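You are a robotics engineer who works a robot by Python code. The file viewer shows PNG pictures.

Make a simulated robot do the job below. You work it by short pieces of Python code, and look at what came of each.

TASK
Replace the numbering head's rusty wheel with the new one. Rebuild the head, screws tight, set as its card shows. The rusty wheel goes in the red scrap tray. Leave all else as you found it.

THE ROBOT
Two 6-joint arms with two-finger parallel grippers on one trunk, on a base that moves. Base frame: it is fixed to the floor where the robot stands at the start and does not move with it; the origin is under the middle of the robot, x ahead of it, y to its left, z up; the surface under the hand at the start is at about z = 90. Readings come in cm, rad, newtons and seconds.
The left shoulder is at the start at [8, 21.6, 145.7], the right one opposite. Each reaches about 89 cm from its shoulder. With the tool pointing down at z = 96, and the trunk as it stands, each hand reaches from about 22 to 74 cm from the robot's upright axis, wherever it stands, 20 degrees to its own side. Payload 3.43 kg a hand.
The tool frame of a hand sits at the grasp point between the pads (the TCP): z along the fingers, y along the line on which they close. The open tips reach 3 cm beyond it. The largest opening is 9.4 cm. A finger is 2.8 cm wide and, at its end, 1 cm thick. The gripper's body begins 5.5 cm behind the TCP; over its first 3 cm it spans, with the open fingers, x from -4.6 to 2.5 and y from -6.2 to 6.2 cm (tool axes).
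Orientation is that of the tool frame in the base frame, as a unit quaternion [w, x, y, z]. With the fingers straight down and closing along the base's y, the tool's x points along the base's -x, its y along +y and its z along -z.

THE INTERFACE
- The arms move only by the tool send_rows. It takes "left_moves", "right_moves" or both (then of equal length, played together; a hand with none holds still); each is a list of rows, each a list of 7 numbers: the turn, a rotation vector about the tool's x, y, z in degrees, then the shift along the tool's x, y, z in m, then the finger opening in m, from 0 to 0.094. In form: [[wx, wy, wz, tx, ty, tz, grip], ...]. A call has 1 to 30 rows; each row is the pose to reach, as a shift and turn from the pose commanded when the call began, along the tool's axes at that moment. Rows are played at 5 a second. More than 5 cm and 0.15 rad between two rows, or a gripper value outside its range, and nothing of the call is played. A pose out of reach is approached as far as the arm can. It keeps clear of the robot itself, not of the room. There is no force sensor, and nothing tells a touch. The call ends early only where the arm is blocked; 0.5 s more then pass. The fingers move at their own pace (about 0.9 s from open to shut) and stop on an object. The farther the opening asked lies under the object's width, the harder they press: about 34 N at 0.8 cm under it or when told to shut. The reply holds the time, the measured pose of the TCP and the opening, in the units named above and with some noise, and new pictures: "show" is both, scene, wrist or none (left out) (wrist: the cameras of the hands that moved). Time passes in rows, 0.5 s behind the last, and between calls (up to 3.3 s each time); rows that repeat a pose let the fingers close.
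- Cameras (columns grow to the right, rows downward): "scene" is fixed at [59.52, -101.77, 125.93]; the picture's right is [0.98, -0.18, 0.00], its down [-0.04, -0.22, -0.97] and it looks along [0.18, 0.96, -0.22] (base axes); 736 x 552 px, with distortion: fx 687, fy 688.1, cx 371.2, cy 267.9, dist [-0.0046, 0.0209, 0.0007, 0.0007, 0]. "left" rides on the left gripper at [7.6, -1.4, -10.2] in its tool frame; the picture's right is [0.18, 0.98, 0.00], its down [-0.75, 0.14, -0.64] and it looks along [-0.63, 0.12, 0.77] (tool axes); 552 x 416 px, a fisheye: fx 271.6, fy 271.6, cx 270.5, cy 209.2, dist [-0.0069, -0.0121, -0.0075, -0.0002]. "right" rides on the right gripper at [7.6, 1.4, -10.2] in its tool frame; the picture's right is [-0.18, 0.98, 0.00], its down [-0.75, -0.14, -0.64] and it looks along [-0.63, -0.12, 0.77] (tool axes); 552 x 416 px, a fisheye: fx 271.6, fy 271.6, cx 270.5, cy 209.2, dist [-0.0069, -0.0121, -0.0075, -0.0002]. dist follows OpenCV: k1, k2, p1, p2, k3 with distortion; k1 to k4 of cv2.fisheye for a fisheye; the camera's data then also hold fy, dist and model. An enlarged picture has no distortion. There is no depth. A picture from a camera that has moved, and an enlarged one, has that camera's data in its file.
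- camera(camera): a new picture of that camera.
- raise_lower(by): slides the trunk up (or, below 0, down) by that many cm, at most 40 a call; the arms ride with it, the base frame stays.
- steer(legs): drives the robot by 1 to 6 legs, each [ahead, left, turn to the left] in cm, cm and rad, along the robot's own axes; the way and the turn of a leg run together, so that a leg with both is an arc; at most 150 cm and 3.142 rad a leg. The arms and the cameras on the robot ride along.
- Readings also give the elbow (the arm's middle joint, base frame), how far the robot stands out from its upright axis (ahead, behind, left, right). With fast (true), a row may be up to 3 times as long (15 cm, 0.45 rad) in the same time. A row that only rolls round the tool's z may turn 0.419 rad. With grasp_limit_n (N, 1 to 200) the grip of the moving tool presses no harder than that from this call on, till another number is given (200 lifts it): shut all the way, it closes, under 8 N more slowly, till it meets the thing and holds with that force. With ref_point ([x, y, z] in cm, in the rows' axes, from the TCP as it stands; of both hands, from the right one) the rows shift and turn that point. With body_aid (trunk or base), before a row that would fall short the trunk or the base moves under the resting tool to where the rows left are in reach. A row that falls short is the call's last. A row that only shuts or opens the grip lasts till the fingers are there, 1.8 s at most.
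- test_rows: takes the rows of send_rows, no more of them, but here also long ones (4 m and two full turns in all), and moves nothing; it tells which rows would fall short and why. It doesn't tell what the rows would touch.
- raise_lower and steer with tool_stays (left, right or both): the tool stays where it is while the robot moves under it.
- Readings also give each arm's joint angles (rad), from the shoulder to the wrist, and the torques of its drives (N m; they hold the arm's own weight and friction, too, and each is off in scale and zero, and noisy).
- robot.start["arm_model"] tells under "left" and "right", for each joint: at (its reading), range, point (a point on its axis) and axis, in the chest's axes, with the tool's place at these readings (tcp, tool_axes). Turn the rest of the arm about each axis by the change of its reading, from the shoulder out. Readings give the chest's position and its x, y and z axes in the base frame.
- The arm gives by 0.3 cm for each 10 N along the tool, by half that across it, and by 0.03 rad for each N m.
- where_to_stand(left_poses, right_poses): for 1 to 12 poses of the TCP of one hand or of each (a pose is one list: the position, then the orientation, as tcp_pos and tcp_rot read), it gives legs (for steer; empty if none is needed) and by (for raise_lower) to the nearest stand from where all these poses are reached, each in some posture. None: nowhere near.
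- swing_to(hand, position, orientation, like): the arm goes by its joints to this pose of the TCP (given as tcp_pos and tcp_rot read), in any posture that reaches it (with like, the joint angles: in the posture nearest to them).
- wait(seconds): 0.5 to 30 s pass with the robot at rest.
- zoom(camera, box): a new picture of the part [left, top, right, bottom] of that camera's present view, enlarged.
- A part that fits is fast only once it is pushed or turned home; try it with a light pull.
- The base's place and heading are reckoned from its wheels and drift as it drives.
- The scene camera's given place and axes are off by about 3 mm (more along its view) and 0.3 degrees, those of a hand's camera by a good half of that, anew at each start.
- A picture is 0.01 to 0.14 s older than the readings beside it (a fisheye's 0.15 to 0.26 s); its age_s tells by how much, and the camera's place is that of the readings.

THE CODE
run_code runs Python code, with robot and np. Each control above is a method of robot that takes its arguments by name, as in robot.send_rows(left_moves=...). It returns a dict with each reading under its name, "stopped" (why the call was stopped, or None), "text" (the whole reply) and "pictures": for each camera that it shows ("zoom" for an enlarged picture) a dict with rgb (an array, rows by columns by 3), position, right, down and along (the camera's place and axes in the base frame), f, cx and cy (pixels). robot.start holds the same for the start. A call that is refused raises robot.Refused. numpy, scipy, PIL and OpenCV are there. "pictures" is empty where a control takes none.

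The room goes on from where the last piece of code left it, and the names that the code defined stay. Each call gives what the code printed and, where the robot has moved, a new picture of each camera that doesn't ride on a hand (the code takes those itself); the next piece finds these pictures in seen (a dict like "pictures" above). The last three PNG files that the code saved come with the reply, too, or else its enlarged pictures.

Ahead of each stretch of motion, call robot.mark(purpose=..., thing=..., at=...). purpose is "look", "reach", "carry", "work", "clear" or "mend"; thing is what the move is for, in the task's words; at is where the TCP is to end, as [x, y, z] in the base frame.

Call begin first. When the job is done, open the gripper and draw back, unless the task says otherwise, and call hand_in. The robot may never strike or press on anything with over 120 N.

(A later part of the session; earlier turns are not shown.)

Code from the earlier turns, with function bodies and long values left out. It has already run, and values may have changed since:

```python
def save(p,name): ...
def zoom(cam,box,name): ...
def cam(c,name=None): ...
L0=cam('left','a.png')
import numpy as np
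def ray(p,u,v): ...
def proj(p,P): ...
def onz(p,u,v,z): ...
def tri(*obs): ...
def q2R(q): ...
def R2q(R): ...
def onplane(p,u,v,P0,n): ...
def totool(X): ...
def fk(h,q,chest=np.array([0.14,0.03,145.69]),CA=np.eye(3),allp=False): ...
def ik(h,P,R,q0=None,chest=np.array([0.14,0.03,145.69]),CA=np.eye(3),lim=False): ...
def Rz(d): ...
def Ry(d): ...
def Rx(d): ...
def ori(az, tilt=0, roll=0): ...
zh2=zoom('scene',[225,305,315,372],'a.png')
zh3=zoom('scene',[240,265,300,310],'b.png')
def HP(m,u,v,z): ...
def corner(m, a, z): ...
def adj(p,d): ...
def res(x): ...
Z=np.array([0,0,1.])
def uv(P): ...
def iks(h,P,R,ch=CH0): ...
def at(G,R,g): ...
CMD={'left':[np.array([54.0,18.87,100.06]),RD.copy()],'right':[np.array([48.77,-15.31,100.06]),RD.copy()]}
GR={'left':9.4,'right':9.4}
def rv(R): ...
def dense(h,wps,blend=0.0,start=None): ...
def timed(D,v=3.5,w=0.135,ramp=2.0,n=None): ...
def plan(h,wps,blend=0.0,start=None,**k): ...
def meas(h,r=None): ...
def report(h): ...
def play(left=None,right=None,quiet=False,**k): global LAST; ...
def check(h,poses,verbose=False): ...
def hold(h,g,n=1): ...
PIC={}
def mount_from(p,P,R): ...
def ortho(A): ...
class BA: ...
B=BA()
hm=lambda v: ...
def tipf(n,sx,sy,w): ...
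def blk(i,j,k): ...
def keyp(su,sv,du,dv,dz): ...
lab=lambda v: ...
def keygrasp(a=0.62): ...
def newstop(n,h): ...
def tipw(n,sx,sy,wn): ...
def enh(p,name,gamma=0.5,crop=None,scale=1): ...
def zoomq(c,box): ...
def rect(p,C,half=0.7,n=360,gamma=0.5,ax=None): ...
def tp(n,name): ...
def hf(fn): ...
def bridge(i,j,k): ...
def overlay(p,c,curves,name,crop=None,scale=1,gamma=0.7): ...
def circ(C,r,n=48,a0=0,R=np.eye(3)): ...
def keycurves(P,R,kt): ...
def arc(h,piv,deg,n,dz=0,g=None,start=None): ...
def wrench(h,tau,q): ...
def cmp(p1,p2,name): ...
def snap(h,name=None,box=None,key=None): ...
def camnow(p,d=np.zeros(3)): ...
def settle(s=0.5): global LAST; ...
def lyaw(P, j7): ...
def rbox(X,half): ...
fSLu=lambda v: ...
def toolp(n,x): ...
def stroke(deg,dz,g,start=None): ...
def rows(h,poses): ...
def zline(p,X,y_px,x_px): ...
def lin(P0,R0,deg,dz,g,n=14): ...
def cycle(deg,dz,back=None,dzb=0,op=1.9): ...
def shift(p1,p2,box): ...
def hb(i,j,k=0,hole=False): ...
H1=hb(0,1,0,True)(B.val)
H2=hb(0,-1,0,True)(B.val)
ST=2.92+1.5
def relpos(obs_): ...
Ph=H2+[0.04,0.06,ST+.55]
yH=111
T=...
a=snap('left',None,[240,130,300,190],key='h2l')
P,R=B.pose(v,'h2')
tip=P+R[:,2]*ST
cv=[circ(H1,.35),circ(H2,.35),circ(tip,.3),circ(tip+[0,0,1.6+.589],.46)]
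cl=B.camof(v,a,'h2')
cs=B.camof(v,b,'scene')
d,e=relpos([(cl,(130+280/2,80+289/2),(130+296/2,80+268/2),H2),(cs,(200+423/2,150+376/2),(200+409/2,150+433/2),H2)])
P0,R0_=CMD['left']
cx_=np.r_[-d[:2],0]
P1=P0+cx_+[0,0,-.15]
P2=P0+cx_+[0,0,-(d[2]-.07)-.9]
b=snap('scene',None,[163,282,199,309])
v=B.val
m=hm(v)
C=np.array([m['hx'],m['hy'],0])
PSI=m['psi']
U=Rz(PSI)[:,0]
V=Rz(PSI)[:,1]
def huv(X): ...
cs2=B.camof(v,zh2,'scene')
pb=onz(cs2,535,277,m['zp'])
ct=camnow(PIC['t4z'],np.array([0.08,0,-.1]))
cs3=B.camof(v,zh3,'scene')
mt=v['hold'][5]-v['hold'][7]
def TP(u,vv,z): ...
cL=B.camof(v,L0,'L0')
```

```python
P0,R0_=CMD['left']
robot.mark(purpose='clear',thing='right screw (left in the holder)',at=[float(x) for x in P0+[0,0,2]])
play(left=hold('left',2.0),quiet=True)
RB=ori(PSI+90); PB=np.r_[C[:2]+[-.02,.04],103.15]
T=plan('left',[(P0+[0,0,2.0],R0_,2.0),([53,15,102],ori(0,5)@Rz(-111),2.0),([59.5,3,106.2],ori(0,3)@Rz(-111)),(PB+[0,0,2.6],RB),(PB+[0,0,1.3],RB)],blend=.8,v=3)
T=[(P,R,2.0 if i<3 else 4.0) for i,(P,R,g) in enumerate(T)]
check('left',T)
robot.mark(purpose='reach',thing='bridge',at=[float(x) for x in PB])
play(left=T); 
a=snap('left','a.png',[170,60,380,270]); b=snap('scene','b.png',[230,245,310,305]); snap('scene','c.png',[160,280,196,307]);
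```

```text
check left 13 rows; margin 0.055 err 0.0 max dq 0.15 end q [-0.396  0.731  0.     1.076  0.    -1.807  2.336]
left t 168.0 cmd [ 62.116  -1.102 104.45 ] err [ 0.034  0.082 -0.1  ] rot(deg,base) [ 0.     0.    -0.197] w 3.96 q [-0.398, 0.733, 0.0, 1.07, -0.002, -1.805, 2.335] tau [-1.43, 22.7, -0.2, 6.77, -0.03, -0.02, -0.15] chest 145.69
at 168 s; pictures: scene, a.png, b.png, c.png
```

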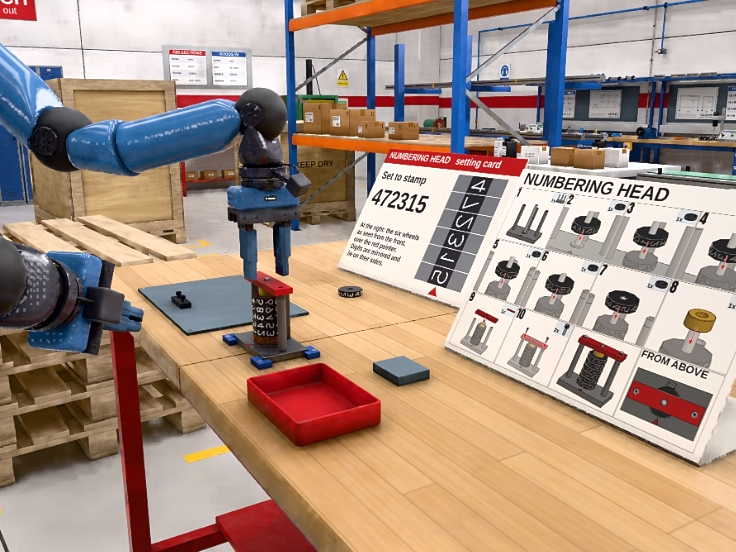

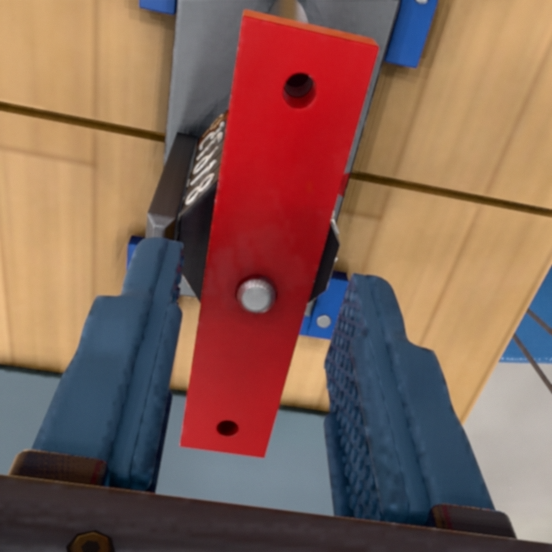

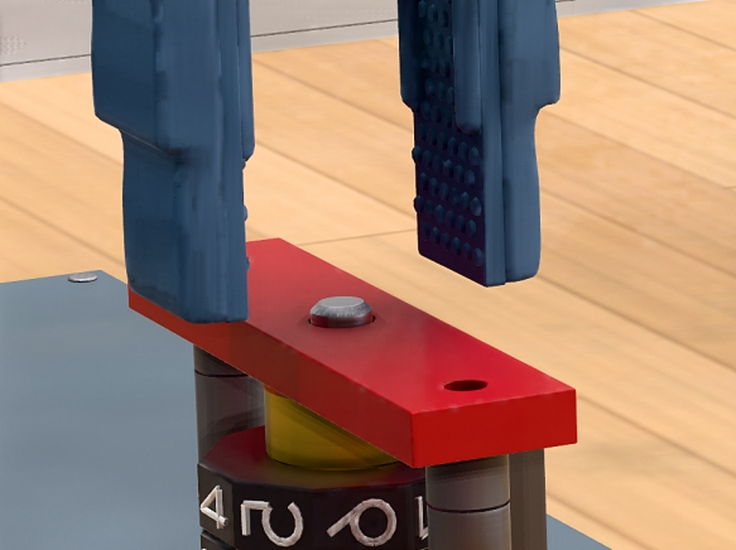

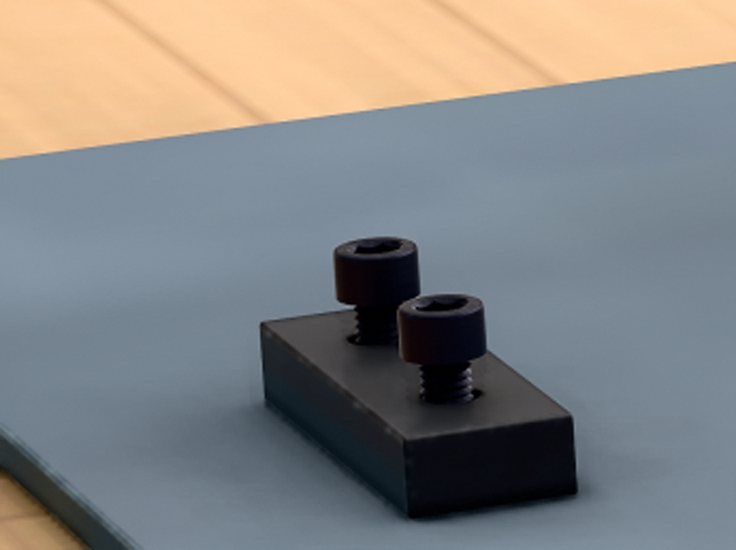

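```python
PB=PB+[0,-.04,0]
play(left=plan('left',[(PB,RB)],v=.7)+[(PB,RB,0.)])
snap('left',None,[170,60,380,270],key='br_on'); snap('scene',None,[230,245,310,305],key='br_on_s')
PBm=np.r_[63.5,22.4,103.15-9.31+.04]
robot.mark(purpose='carry',thing='bridge to the mat',at=[float(x) for x in PBm])
play(left=plan('left',[(PB+[0,0,2.2],RB)],v=.7))
a=snap('left','a.png',[170,60,380,270],key='br_up'); b=snap('scene','b.png',[230,245,310,305])
save(PIC['br_on'],'c.png')
```

```text
left t 169.6 cmd [ 62.116  -1.142 103.15 ] err [ 0.284 -0.118 -0.12 ] rot(deg,base) [ 0.065  0.094 -0.197] w 2.78 q [-0.4, 0.733, 0.0, 1.028, -0.003, -1.763, 2.337] tau [-1.67, 23.06, -0.3, 6.78, 0.02, -0.11, -0.08] chest 145.69
left t 171.3 cmd [ 62.116  -1.142 105.35 ] err [ 0.064 -0.018 -0.12 ] rot(deg,base) [ 0.13   0.189 -0.197] w 2.78 q [-0.396, 0.737, 0.0, 1.091, -0.002, -1.829, 2.334] tau [-1.67, 23.84, -0.08, 7.34, -0.15, -0.08, -0.16] chest 145.71
at 171 s; pictures: scene, a.png, b.png, c.png
```

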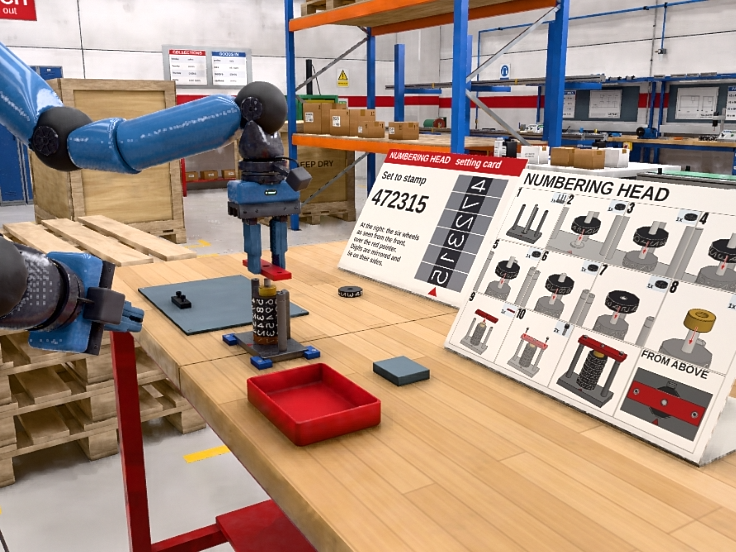

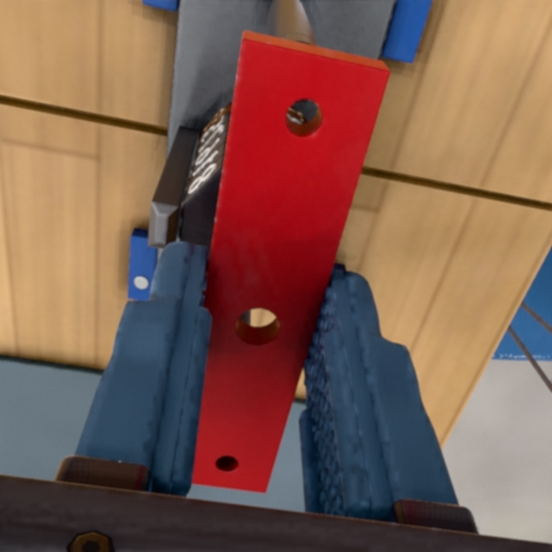

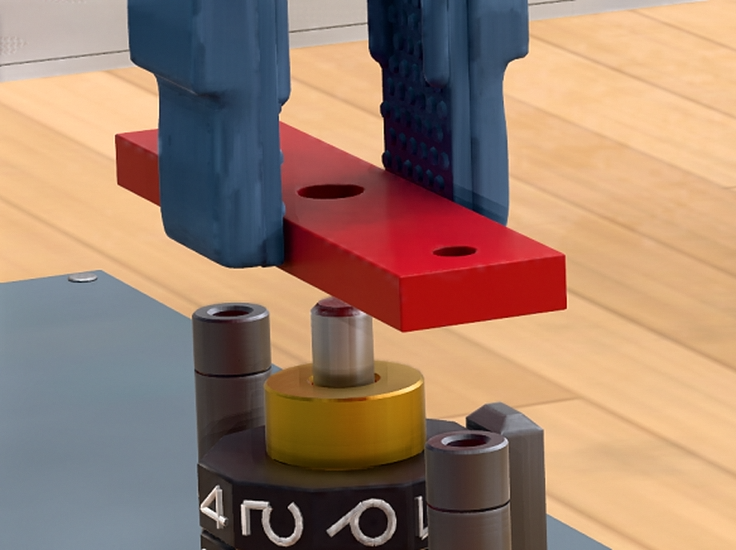

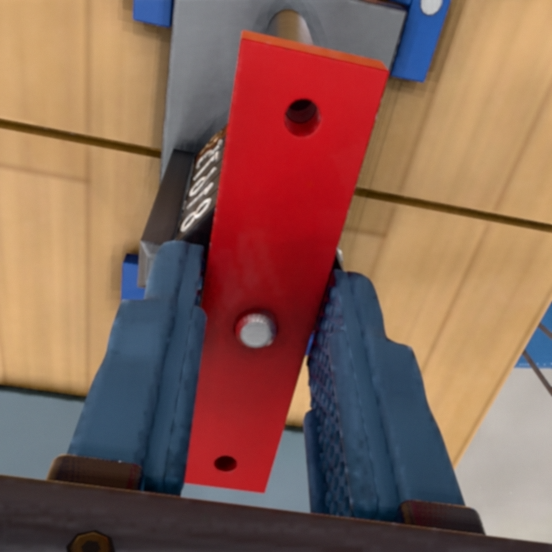

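```python
T=plan('left',[([62.8,12.5,105.3],RB),(PBm+[0,0,3],RB),(PBm+[0,0,.6],RB)],blend=1.0,v=3)
T+=plan('left',[(PBm,RB)],start=T[-1],v=.4)
check('left',T); play(left=T)
snap('scene','a.png',[215,260,305,330])
robot.mark(purpose='clear',thing='bridge (left on the mat)',at=[float(x) for x in PBm+[0,0,2.5]])
play(left=hold('left',4.0),quiet=True)
snap('left',None,[170,60,380,270],key='br_mat')
RS=ori(PSI); PS=np.r_[C[:2]+[-.04,.0],101.88]
T=plan('left',[(PBm+[0,0,3],RB),([62.6,11,104.8],ori(66)),(PS+[0,0,3.4],RS),(PS+[0,0,1.6],RS)],blend=1.0,v=3)
T=[(P,R,4.0 if i<3 else 3.6) for i,(P,R,g) in enumerate(T)]
check('left',T)
robot.mark(purpose='reach',thing='spacer',at=[float(x) for x in PS])
play(left=T)
snap('left','b.png',[190,80,350,240]); snap('scene','c.png',[205,245,315,328]);
```

```text
check left 16 rows; margin 0.103 err 0.0 max dq 0.07 end q [ 0.015  0.61   0.     0.959 -0.    -1.569  1.924]
left t 174.6 cmd [63.5  22.4  93.88] err [ 0.04 -0.01 -0.16] rot(deg,base) [ 0.13   0.189 -0.197] w 2.78 q [0.014, 0.611, 0.0, 0.958, -0.002, -1.571, 1.923] tau [-1.98, 21.1, 0.06, 7.81, -0.09, 0.08, 0.02] chest 145.71
check left 15 rows; margin 0.114 err 0.0 max dq 0.1 end q [-0.397  0.727  0.     1.049  0.    -1.776  0.766]
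left t 178.8 cmd [ 62.096  -1.142 103.48 ] err [ 0.104 -0.088 -0.15 ] rot(deg,base) [0.113 0.021 0.072] w 3.57 q [-0.4, 0.73, 0.0, 1.04, -0.002, -1.772, 0.768] tau [-1.0, 21.31, 0.62, 7.07, 0.0, -0.16, -0.01] chest 145.71
at 179 s; pictures: scene, a.png, b.png, c.png
```

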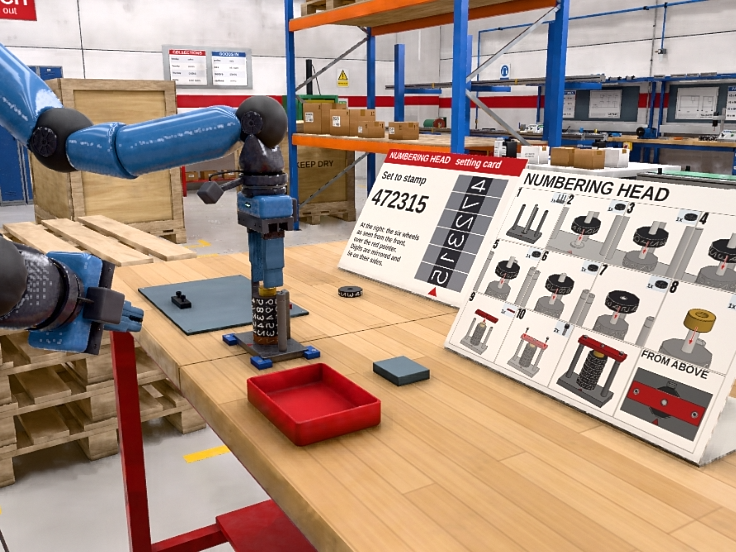

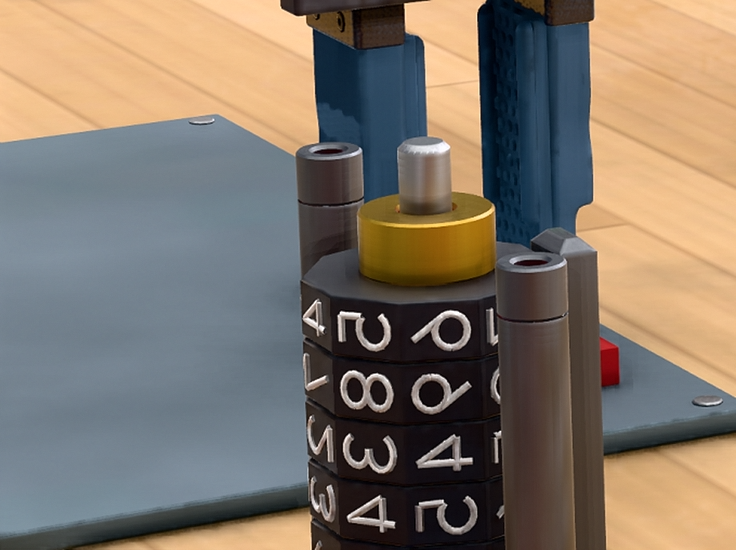

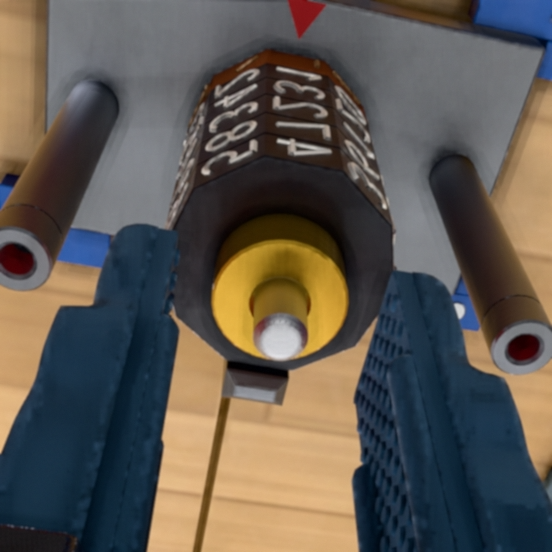

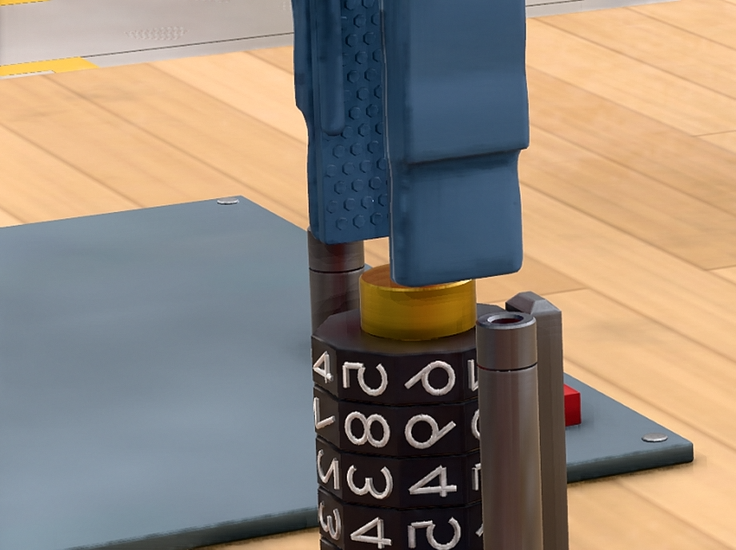

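```python
PS=PS+[0,0,.05]
play(left=plan('left',[(PS,RS)],v=.7)+[(PS,RS,0.)])
snap('left',None,[190,80,350,240],key='sp_on'); snap('scene',None,[230,255,300,308],key='sp_on_s')
PSm=np.r_[56.9,22.0,PS[2]-7.96+.05]
robot.mark(purpose='carry',thing='spacer to the mat',at=[float(x) for x in PSm])
play(left=plan('left',[(PS+[0,0,3.2],RS)],v=1.0))
snap('left','a.png',[190,80,350,240],key='sp_up'); snap('scene','b.png',[230,245,310,305])
```

```text
left t 180.6 cmd [ 62.096  -1.142 101.93 ] err [ 0.074 -0.038 -0.13 ] rot(deg,base) [0.204 0.155 0.184] w 2.45 q [-0.398, 0.726, 0.0, 1.002, -0.002, -1.73, 0.768] tau [-0.92, 22.59, -0.13, 6.96, -0.11, 0.05, -0.16] chest 145.57
left t 182.3 cmd [ 62.096  -1.142 105.13 ] err [-0.006 -0.088 -0.09 ] rot(deg,base) [0.092 0.134 0.184] w 2.45 q [-0.398, 0.735, 0.0, 1.087, -0.002, -1.826, 0.77] tau [-1.33, 22.31, -0.45, 6.96, -0.08, 0.01, -0.09] chest 145.57
at 182 s; pictures: scene, a.png, b.png
```

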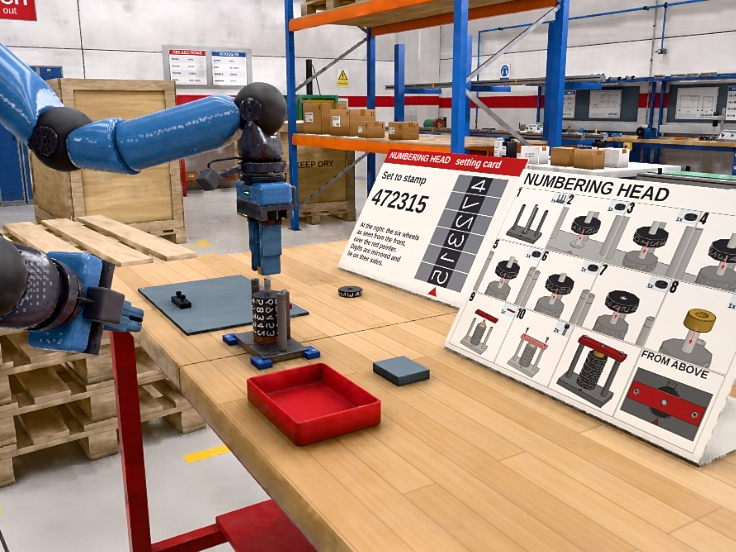

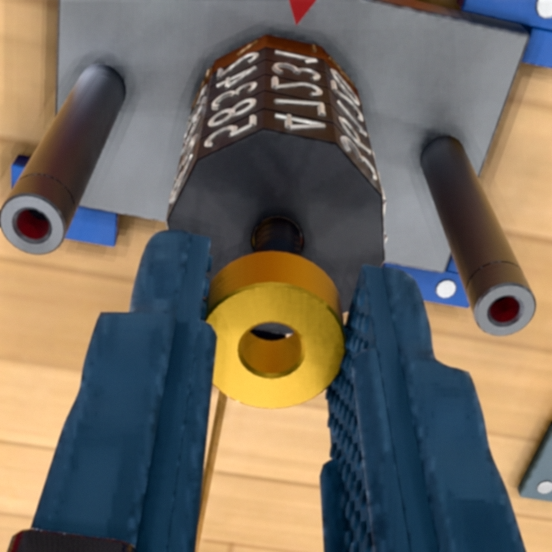

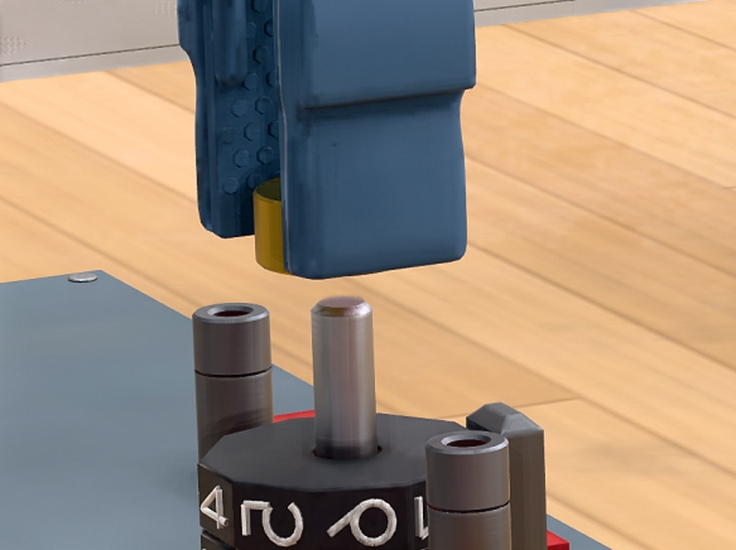

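```python
T=plan('left',[([60.5,9,104.8],RS),(PSm+[0,0,3],RS),(PSm+[0,0,.6],RS)],blend=1.0,v=3)
T+=plan('left',[(PSm,RS)],start=T[-1],v=.4)
check('left',T); play(left=T)
robot.mark(purpose='clear',thing='spacer (left on the mat)',at=[float(x) for x in PSm+[0,0,2.5]])
play(left=hold('left',3.8),quiet=True)
snap('left',None,[190,80,350,240],key='sp_mat')
AZW=PSI-18; aW=Rz(AZW)[:,0]; lW=Rz(AZW)[:,1]
CORN=np.array([1.36,0,2.92])
RW=ori(AZW,38,0)
PW=at(C+aW*.3+Z*92.98,RW,CORN); print(PW)
pre=PW-aW*5.2-lW*.13
T=plan('left',[(PSm+[0,0,2.8],RS),([53,10,98],ori(10,22)),(pre-aW*3+[0,1.5,0.3],ori(AZW,36)),(pre,RW)],blend=1.0,v=3)
T=[(P,R,3.8 if i<3 else 5.06) for i,(P,R,g) in enumerate(T)]
check('left',T)
robot.mark(purpose='reach',thing='the five good wheels',at=[float(x) for x in PW])
play(left=T,quiet=True); settle(); report('left'); newstop('w1','left')
a=snap('left','a.png',[150,60,400,300],key='w1l'); b=snap('scene','b.png',[190,255,330,365],key='w1s')
```

```text
check left 16 rows; margin 0.075 err 0.0 max dq 0.07 end q [ 0.009  0.383  0.     1.34  -0.    -1.723  0.36 ]
left t 186.0 cmd [56.9  22.   94.02] err [ 0.03 -0.07 -0.18] rot(deg,base) [0.092 0.134 0.184] w 2.45 q [0.009, 0.384, 0.0, 1.333, -0.002, -1.719, 0.361] tau [-2.05, 17.23, -0.43, 6.73, -0.2, 0.04, -0.1] chest 145.57
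[61.711 -1.165 96.118]
check left 12 rows; margin 0.215 err 0.0 max dq 0.11 end q [-0.585  0.21   0.     1.518 -0.406 -1.199  0.686]
left t 190.1 cmd [56.526 -1.579 96.118] err [ 0.094 -0.001 -0.248] rot(deg,base) [-0.288  0.18  -0.2  ] w 5.09 q [-0.583, 0.209, 0.0, 1.511, -0.4, -1.19, 0.686] tau [-1.33, 14.72, -0.01, 7.52, -0.55, 0.57, -0.02] chest 145.57
at 190 s; pictures: scene, a.png, b.png
```

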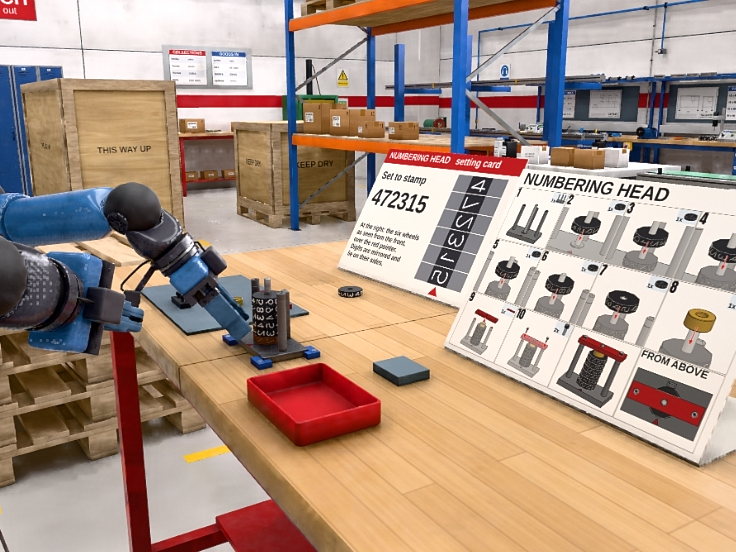

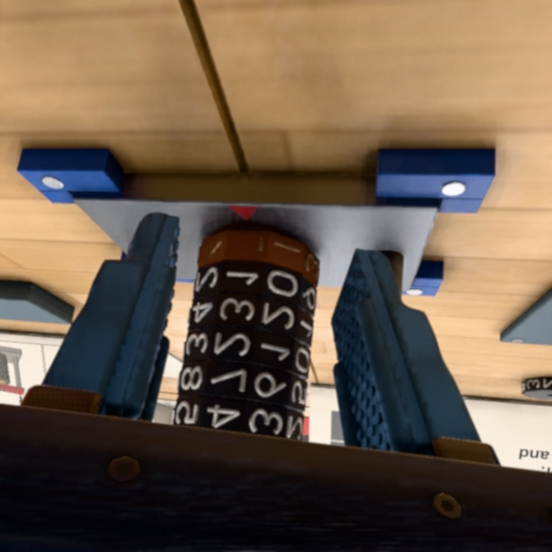

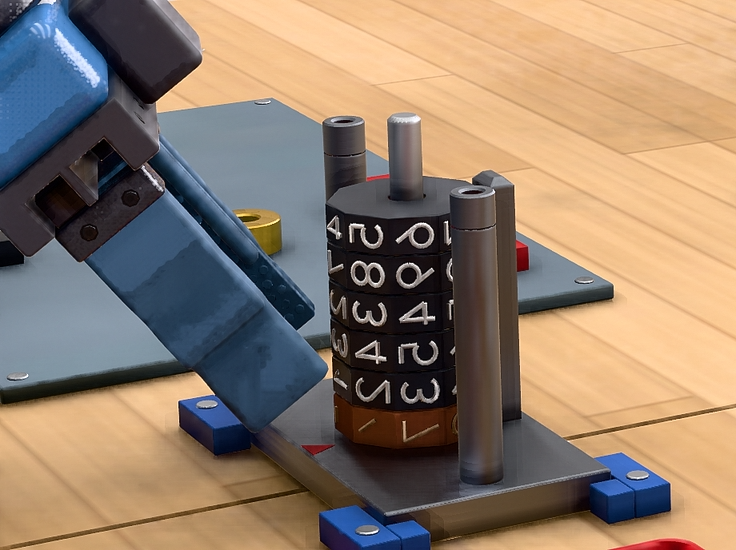

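```python
a=PIC['w1l']
B.see(a,'w1',hf(lambda m:HP(m,-m['pw'],-m['pl'],m['zp'])),(74,199),1.5,'pl');B.see(a,'w1',hf(lambda m:HP(m,-m['pw'],m['pl'],m['zp'])),(438,208),1.5,'pl')
a2=snap('left',None,[215,130,325,240],key='w1l2'); b2=snap('scene',None,[220,300,292,354],key='w1s2')
def deca(Cc,z,yaw=None,Rr=2.40): return circ(np.r_[Cc[:2],z],Rr,10,(PSI if yaw is None else yaw)+18)
def fingers(P,R,w):
    out=[]
    for s in (1,-1):
        y0,y1,y2=s*(w/2+.09),s*(w/2+1.0),s*(w/2+1.5)
        out.append([P+R@np.array(x) for x in [(1.36,y0,-4.6),(1.36,y0,2.92),(-1.36,y0,2.92),(-1.36,y0,-4.6)]])
        out.append([P+R@np.array(x) for x in [(1.36,y2,-4.6),(1.36,y2,0),(1.36,y1,0),(1.36,y1,2.92),(-1.36,y1,2.92),(-1.36,y1,0),(-1.36,y2,0),(-1.36,y2,-4.6)]])
    return out
B.solve(show=['st_w1','m_left','head'])
v=B.val;P,R=B.pose(v,'w1'); m=hm(v); ZW=[m['zw']-m['pitch']*i for i in range(6,-1,-1)]; print(ZW)
cv=[deca(C,z) for z in (ZW[0],ZW[1],ZW[3])]+fingers(P,R,5.06)
overlay(a2,B.camof(v,a2,'w1'),cv,'a.png',None,1.5); overlay(b2,B.camof(v,b2,'scene'),cv,'b.png',None,1.2)
```

```text
big 47 scene key [570. 250.] [ 4.135 -0.526]
m_left [ 0.164  0.02  -0.078  0.001  0.002 -0.003] +- [0.048 0.039 0.069 0.002 0.003 0.002]
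head [ 62.138  -1.125  21.16  100.879   5.993   1.385   0.868   4.903   0.589  91.258   6.182   3.538   2.405  98.658   1.187 101.15 ] +- [0.03  0.028 0.106 0.043 0.014 0.007 0.012 0.012 0.01  0.049 0.025 0.018 0.016 0.045 0.005 0.047]
st_w1 [ 0.032 -0.048 -0.11  -0.004  0.002 -0.003] +- [0.048 0.039 0.049 0.002 0.002 0.002]
[np.float64(91.53435331700875), np.float64(92.7216558864851), np.float64(93.90895845596144), np.float64(95.09626102543778), np.float64(96.28356359491411), np.float64(97.47086616439046), np.float64(98.6581687338668)]
at 190 s; pictures: a.png, b.png
```

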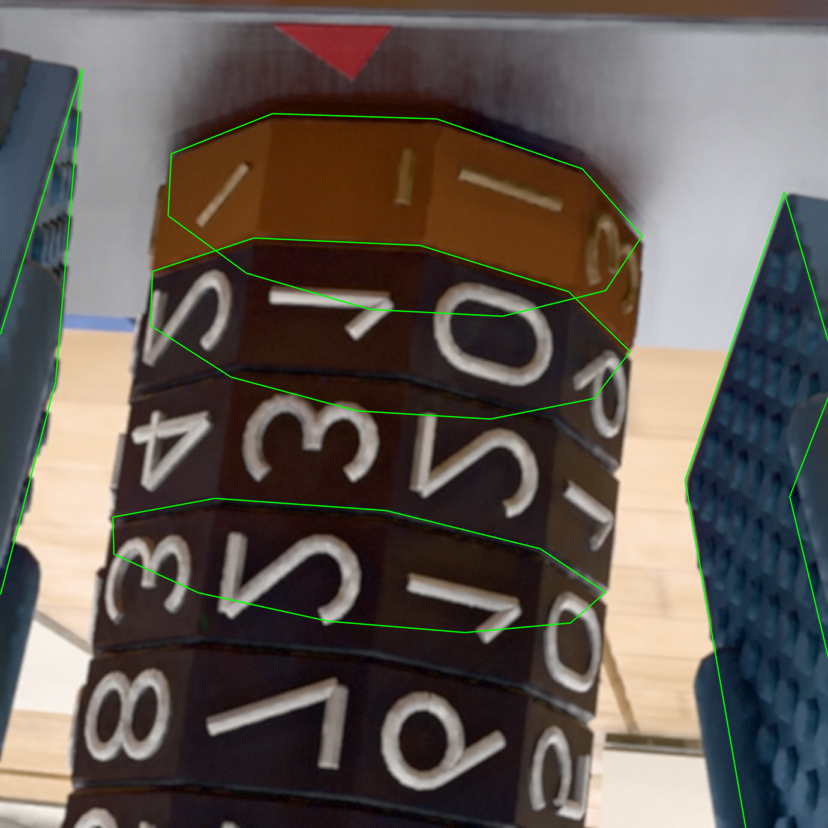

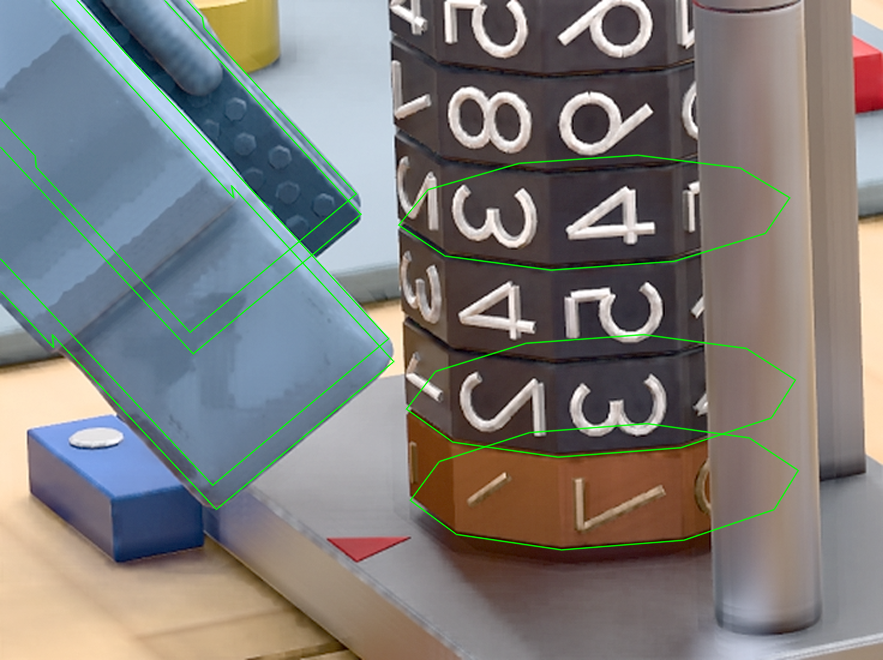

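```python
C=np.array([m['hx'],m['hy'],0]); PSI=m['psi']
PW=PW+[0,.065,.1]
P0,R0_=CMD['left']
T=plan('left',[(P0+[0.6,.065+.035,.1],RW),(PW-lW*.13,RW)],v=1.2,blend=.15)
play(left=T,quiet=True); settle(); report('left'); newstop('w2','left')
a=snap('left',None,[170,100,380,290],key='w2l'); b=snap('scene',None,[215,270,325,355],key='w2s')
B.val['st_w2']=B.val['st_w1'].copy(); v=B.val;P,R=B.pose(v,'w2')
cv=[deca(C,z) for z in (ZW[0],ZW[1])]+fingers(P,R,5.06)
overlay(a,B.camof(v,a,'w2'),cv,'a.png',None,1.5); overlay(b,B.camof(v,b,'scene'),cv,'b.png',None,1.2)
snap('right','c.png',rbox([62.2,-1.2,96],55));
```

```text
left t 192.9 cmd [61.718 -1.23  96.218] err [-0.738 -0.04  -0.148] rot(deg,base) [-0.264  0.289  0.779] w 5.08 q [-0.524, 0.326, 0.0, 1.353, -0.382, -1.14, 0.66] tau [0.73, 22.91, -0.33, 8.9, -1.59, 2.82, -0.27] chest 145.67
at 193 s; pictures: scene, a.png, b.png, c.png
```

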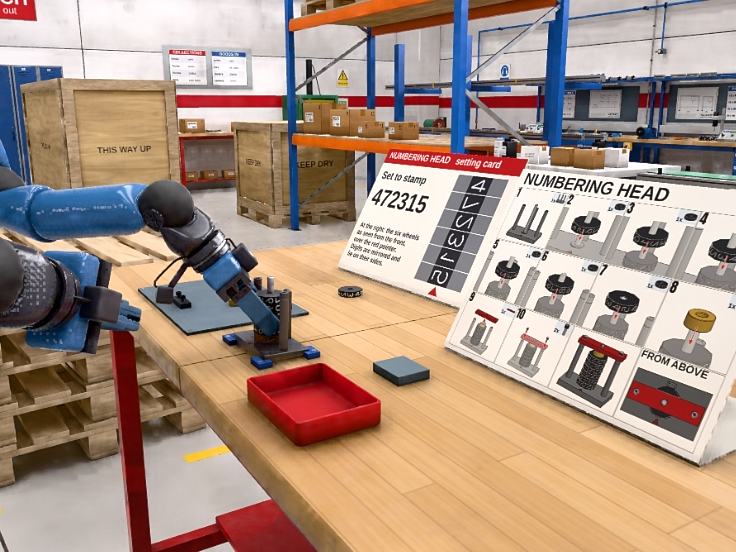

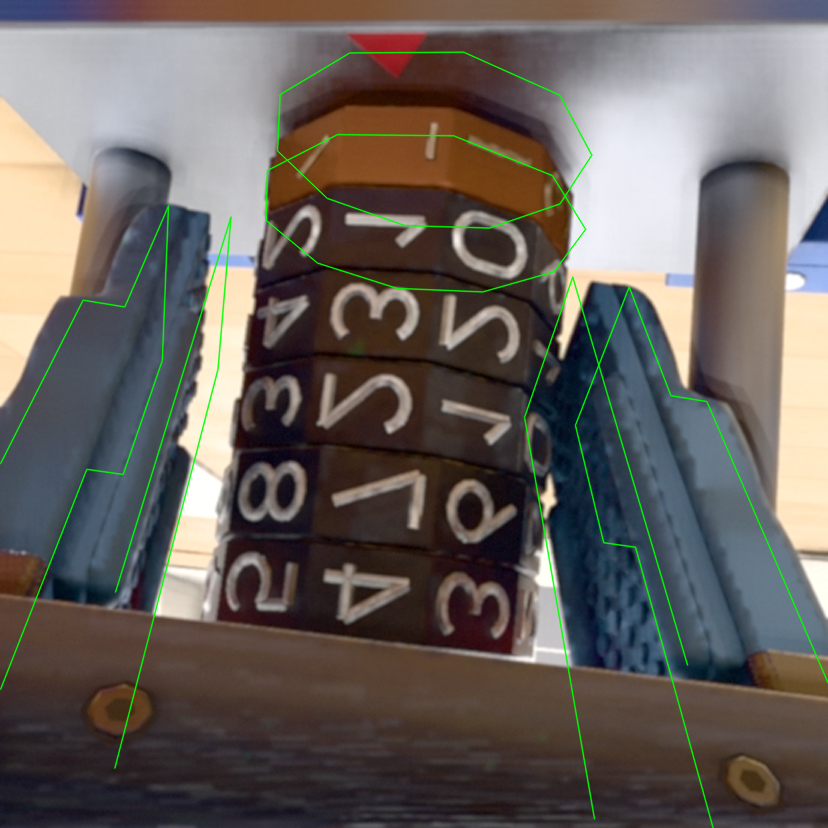

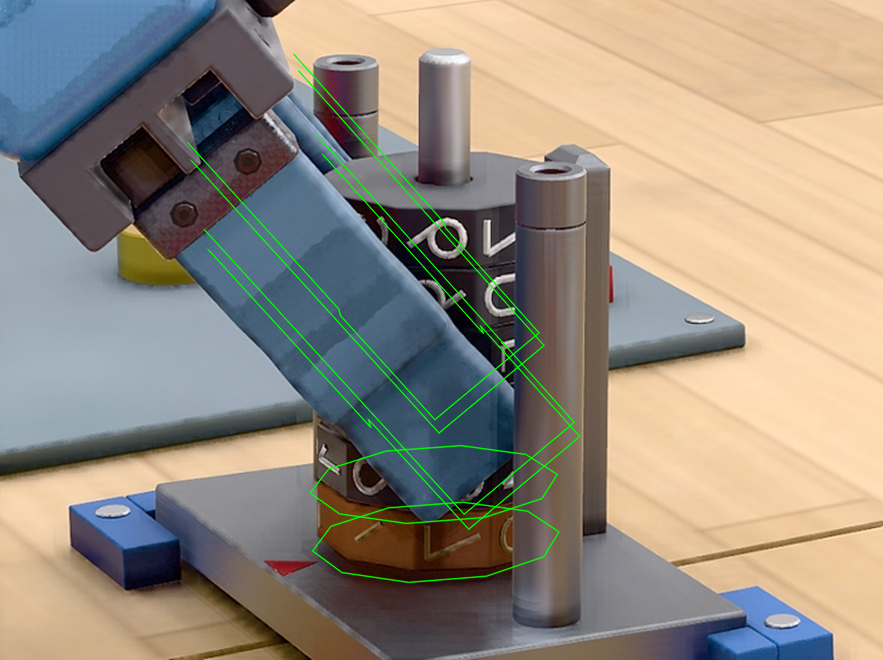

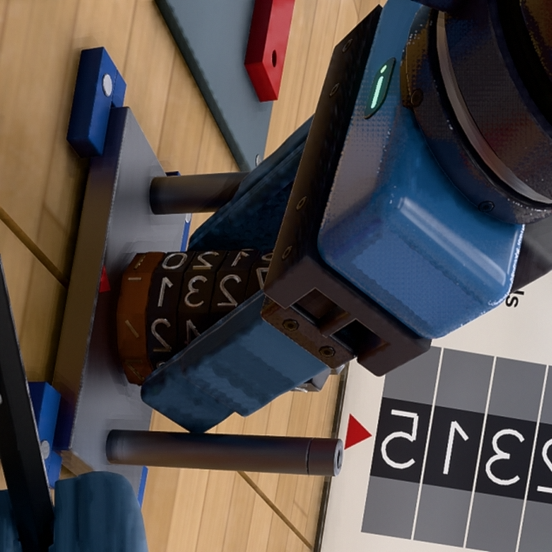

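```python
a3=snap('left',None,[215,130,325,240],key='w2l2'); cmp(PIC['w1l2'],a3,'a.png')
a4=snap('left','b.png',[280,130,400,250],key='w2l3')
r=snap('right','c.png',rbox([60.4,3.4,96],30))
print(a['f'],a['cx'],a['cy'],a3['f'],a3['cx'],a3['cy'])
```

```text
635.4 262.6 316.5 1305.1 278.4 399.3
at 193 s; pictures: a.png, b.png, c.png
```

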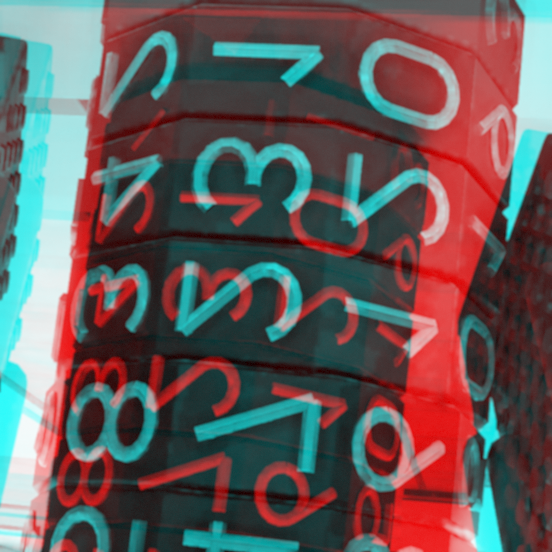

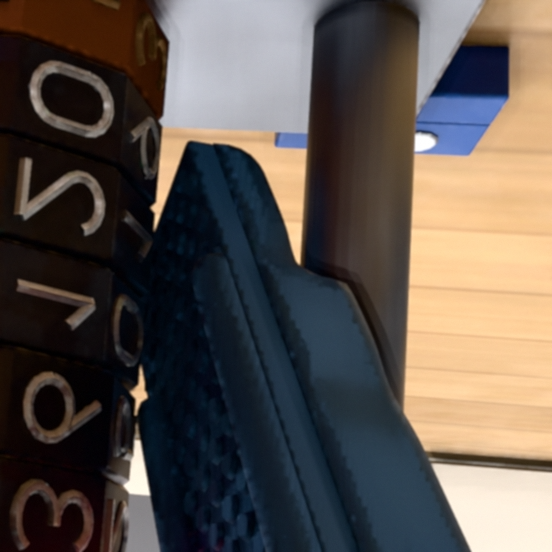

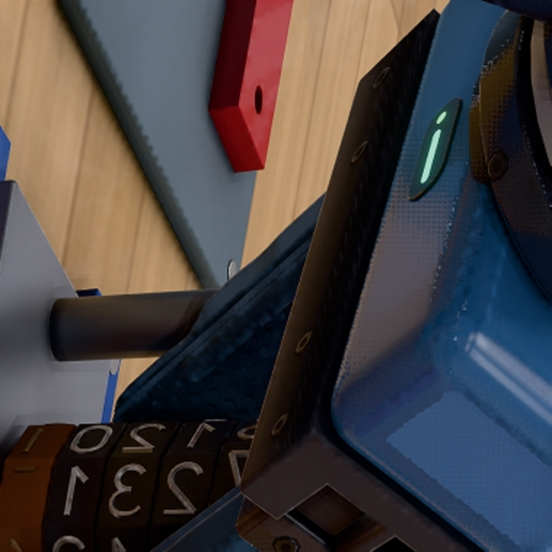

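```python
print([r_[6] for r_ in rows('left',T)])
_rows=rows
def rows(h,poses):
    out=_rows(h,poses)
    for r_ in out: r_[6]=round(r_[6],4)
    return out
settle(); report('left')
a3=snap('left',None,[215,130,325,240],key='w2l2'); cmp(PIC['w1l2'],a3,'a.png')
a4=snap('left','b.png',[280,130,400,250],key='w2l3')
```

```text
[0.0506, 0.0506, 0.0506, 0.0506, 0.0506, 0.0506, 0.0506]
left t 193.4 cmd [61.718 -1.23  96.218] err [-0.588  0.03  -0.068] rot(deg,base) [-0.271  0.397  1.142] w 5.13 q [-0.524, 0.328, 0.0, 1.351, -0.384, -1.141, 0.665] tau [1.35, 22.9, -0.18, 8.93, -1.55, 2.73, -0.44] chest 145.67
at 193 s; pictures: scene, a.png, b.png
```

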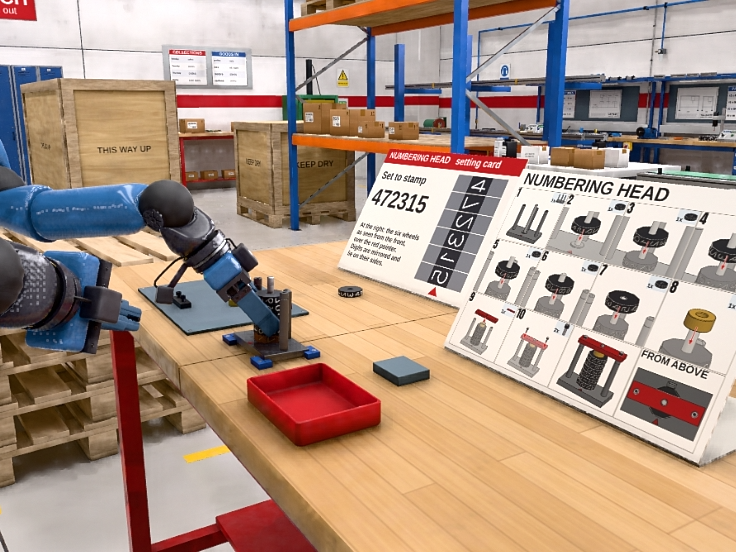

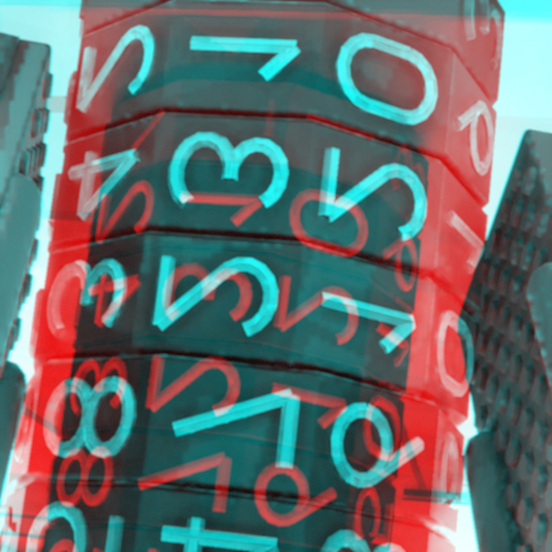

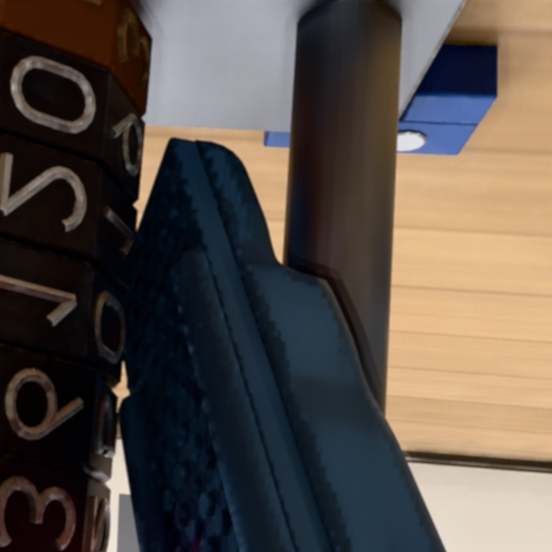

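```python
print(repr(5.06/100))
robot.mark(purpose='mend',thing='the five good wheels (finger caught on the pillar)',at=[float(x) for x in PW-lW*.13-aW*1.1])
GR['left']=5.06
play(left=plan('left',[(PW-lW*.13-aW*1.1,RW)],v=.5))
a3=snap('left',None,[215,130,325,240]); cmp(PIC['w1l2'],a3,'a.png')
settle(); report('left'); newstop('w3','left')
a=snap('left',None,[170,100,380,290],key='w3l'); a4=snap('left','c.png',[280,130,400,250],key='w3l3')
B.val['st_w3']=B.val['st_w1'].copy(); v=B.val;P,R=B.pose(v,'w3')
def pillar(s): 
    X=C+V*s*4.903; return [circ(np.r_[X[:2],z],.65) for z in (91.26,95.3)]
cv=[deca(C,z) for z in (ZW[0],ZW[1])]+fingers(P,R,5.06)+pillar(1)+pillar(-1)
overlay(a,B.camof(v,a,'w3'),cv,'b.png',None,1.6);
```

```text
0.0506
left t 194.8 cmd [60.62  -1.29  96.218] err [ 0.17  -0.01  -0.278] rot(deg,base) [-0.149  0.184  0.453] w 5.12 q [-0.531, 0.311, 0.0, 1.374, -0.387, -1.14, 0.658] tau [-1.42, 19.35, 0.23, 10.12, -0.72, 1.51, -0.39] chest 145.64
left t 195.3 cmd [60.62  -1.29  96.218] err [ 0.17  -0.    -0.278] rot(deg,base) [-0.112  0.185  0.345] w 5.09 q [-0.531, 0.311, 0.0, 1.374, -0.386, -1.14, 0.658] tau [-2.18, 20.63, -0.53, 10.32, -0.85, 1.76, -0.28] chest 145.64
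at 195 s; pictures: scene, a.png, c.png, b.png
```

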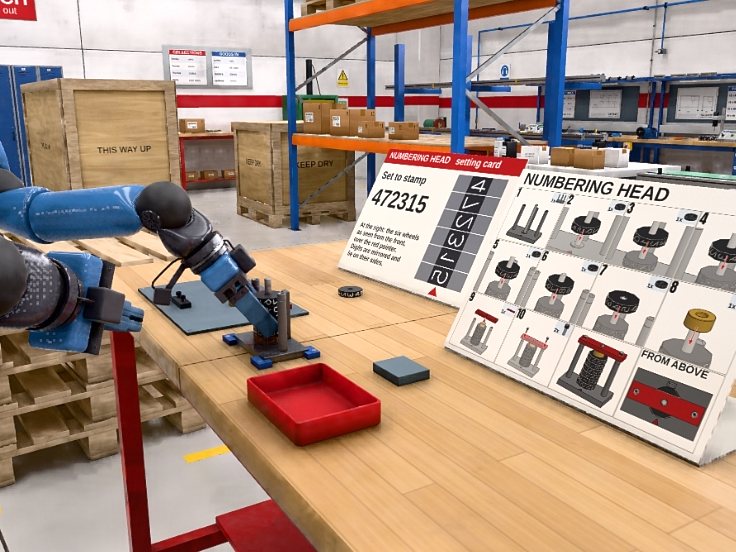

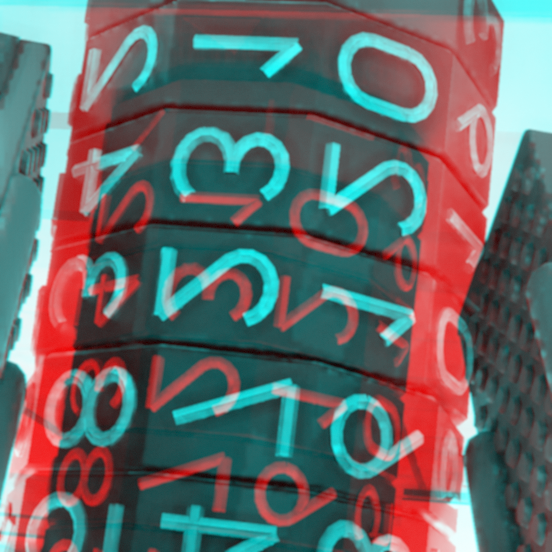

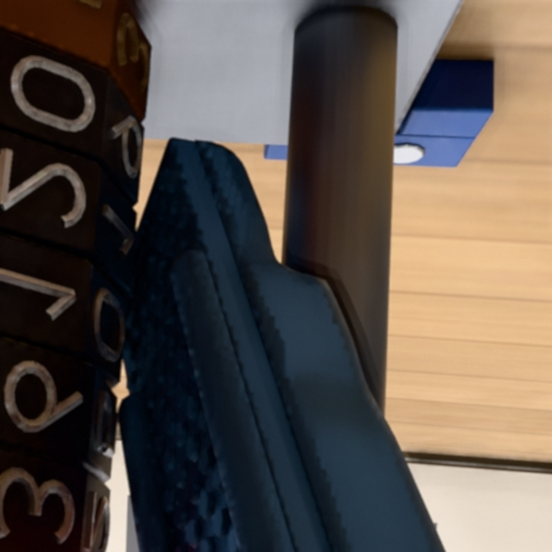

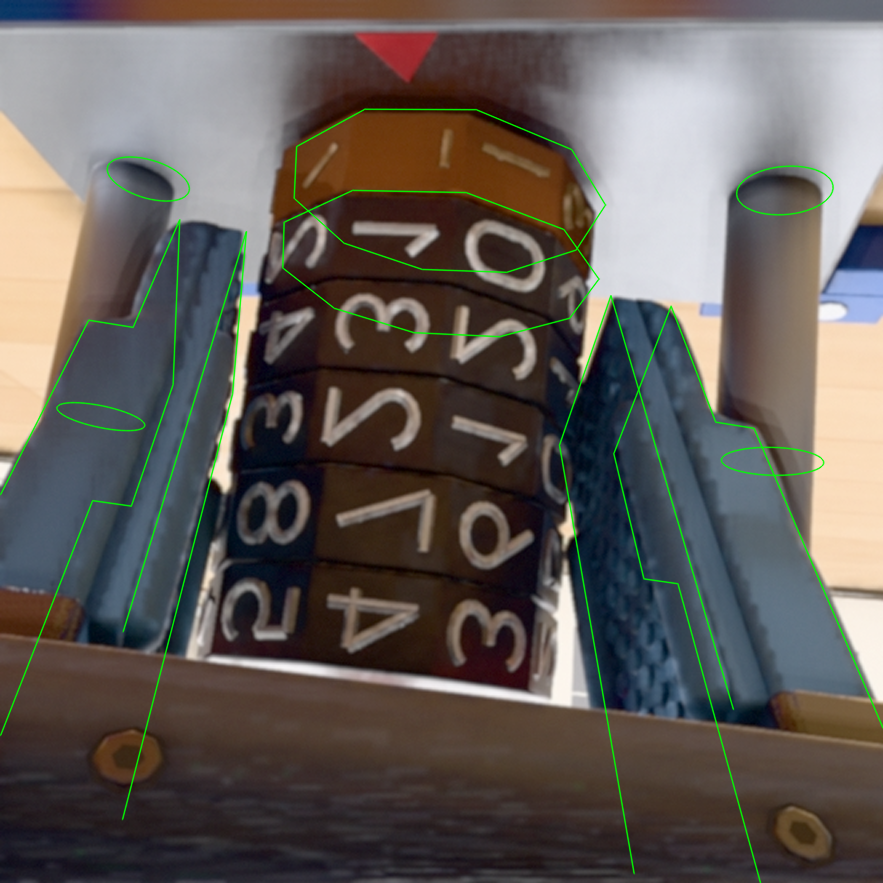

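```python
P0,R0_=CMD['left']
PW3=PW+[0,0,2*1.187]; robot.mark(purpose='mend',thing='the top three wheels (regrip higher)',at=[float(x) for x in PW3])
back=P0-aW*1.6
play(left=plan('left',[(back,RW)],v=.6))
a=snap('left',None,[170,100,380,290]); 
T=plan('left',[(back+[0,0,2.374],RW),(PW3-lW*.13-aW*1.2,RW)],v=1.0,blend=.3)
play(left=T,quiet=True); settle(); report('left'); newstop('w4','left')
a=snap('left',None,[170,100,380,290],key='w4l'); b=snap('scene',None,[215,260,325,345],key='w4s')
B.val['st_w4']=B.val['st_w1'].copy(); v=B.val;P,R=B.pose(v,'w4')
cv=[deca(C,z) for z in (ZW[1],ZW[3])]+fingers(P,R,5.06)+pillar(1)+pillar(-1)
overlay(a,B.camof(v,a,'w4'),cv,'a.png',None,1.6); overlay(b,B.camof(v,b,'scene'),cv,'b.png',None,1.2);
```

```text
left t 196.8 cmd [59.022 -1.377 96.218] err [ 0.028  0.017 -0.068] rot(deg,base) [-0.108  0.185 -0.018] w 5.04 q [-0.552, 0.267, 0.0, 1.44, -0.387, -1.168, 0.66] tau [-1.75, 15.55, -0.17, 7.34, -0.57, 0.6, -0.07] chest 145.63
left t 198.8 cmd [60.52  -1.295 98.592] err [-0.03  -0.005 -0.172] rot(deg,base) [0.    0.188 0.02 ] w 5.04 q [-0.532, 0.304, 0.0, 1.461, -0.37, -1.213, 0.62] tau [-1.86, 15.16, 0.08, 7.68, -0.53, 0.64, -0.14] chest 145.63
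at 199 s; pictures: scene, a.png, b.png
```

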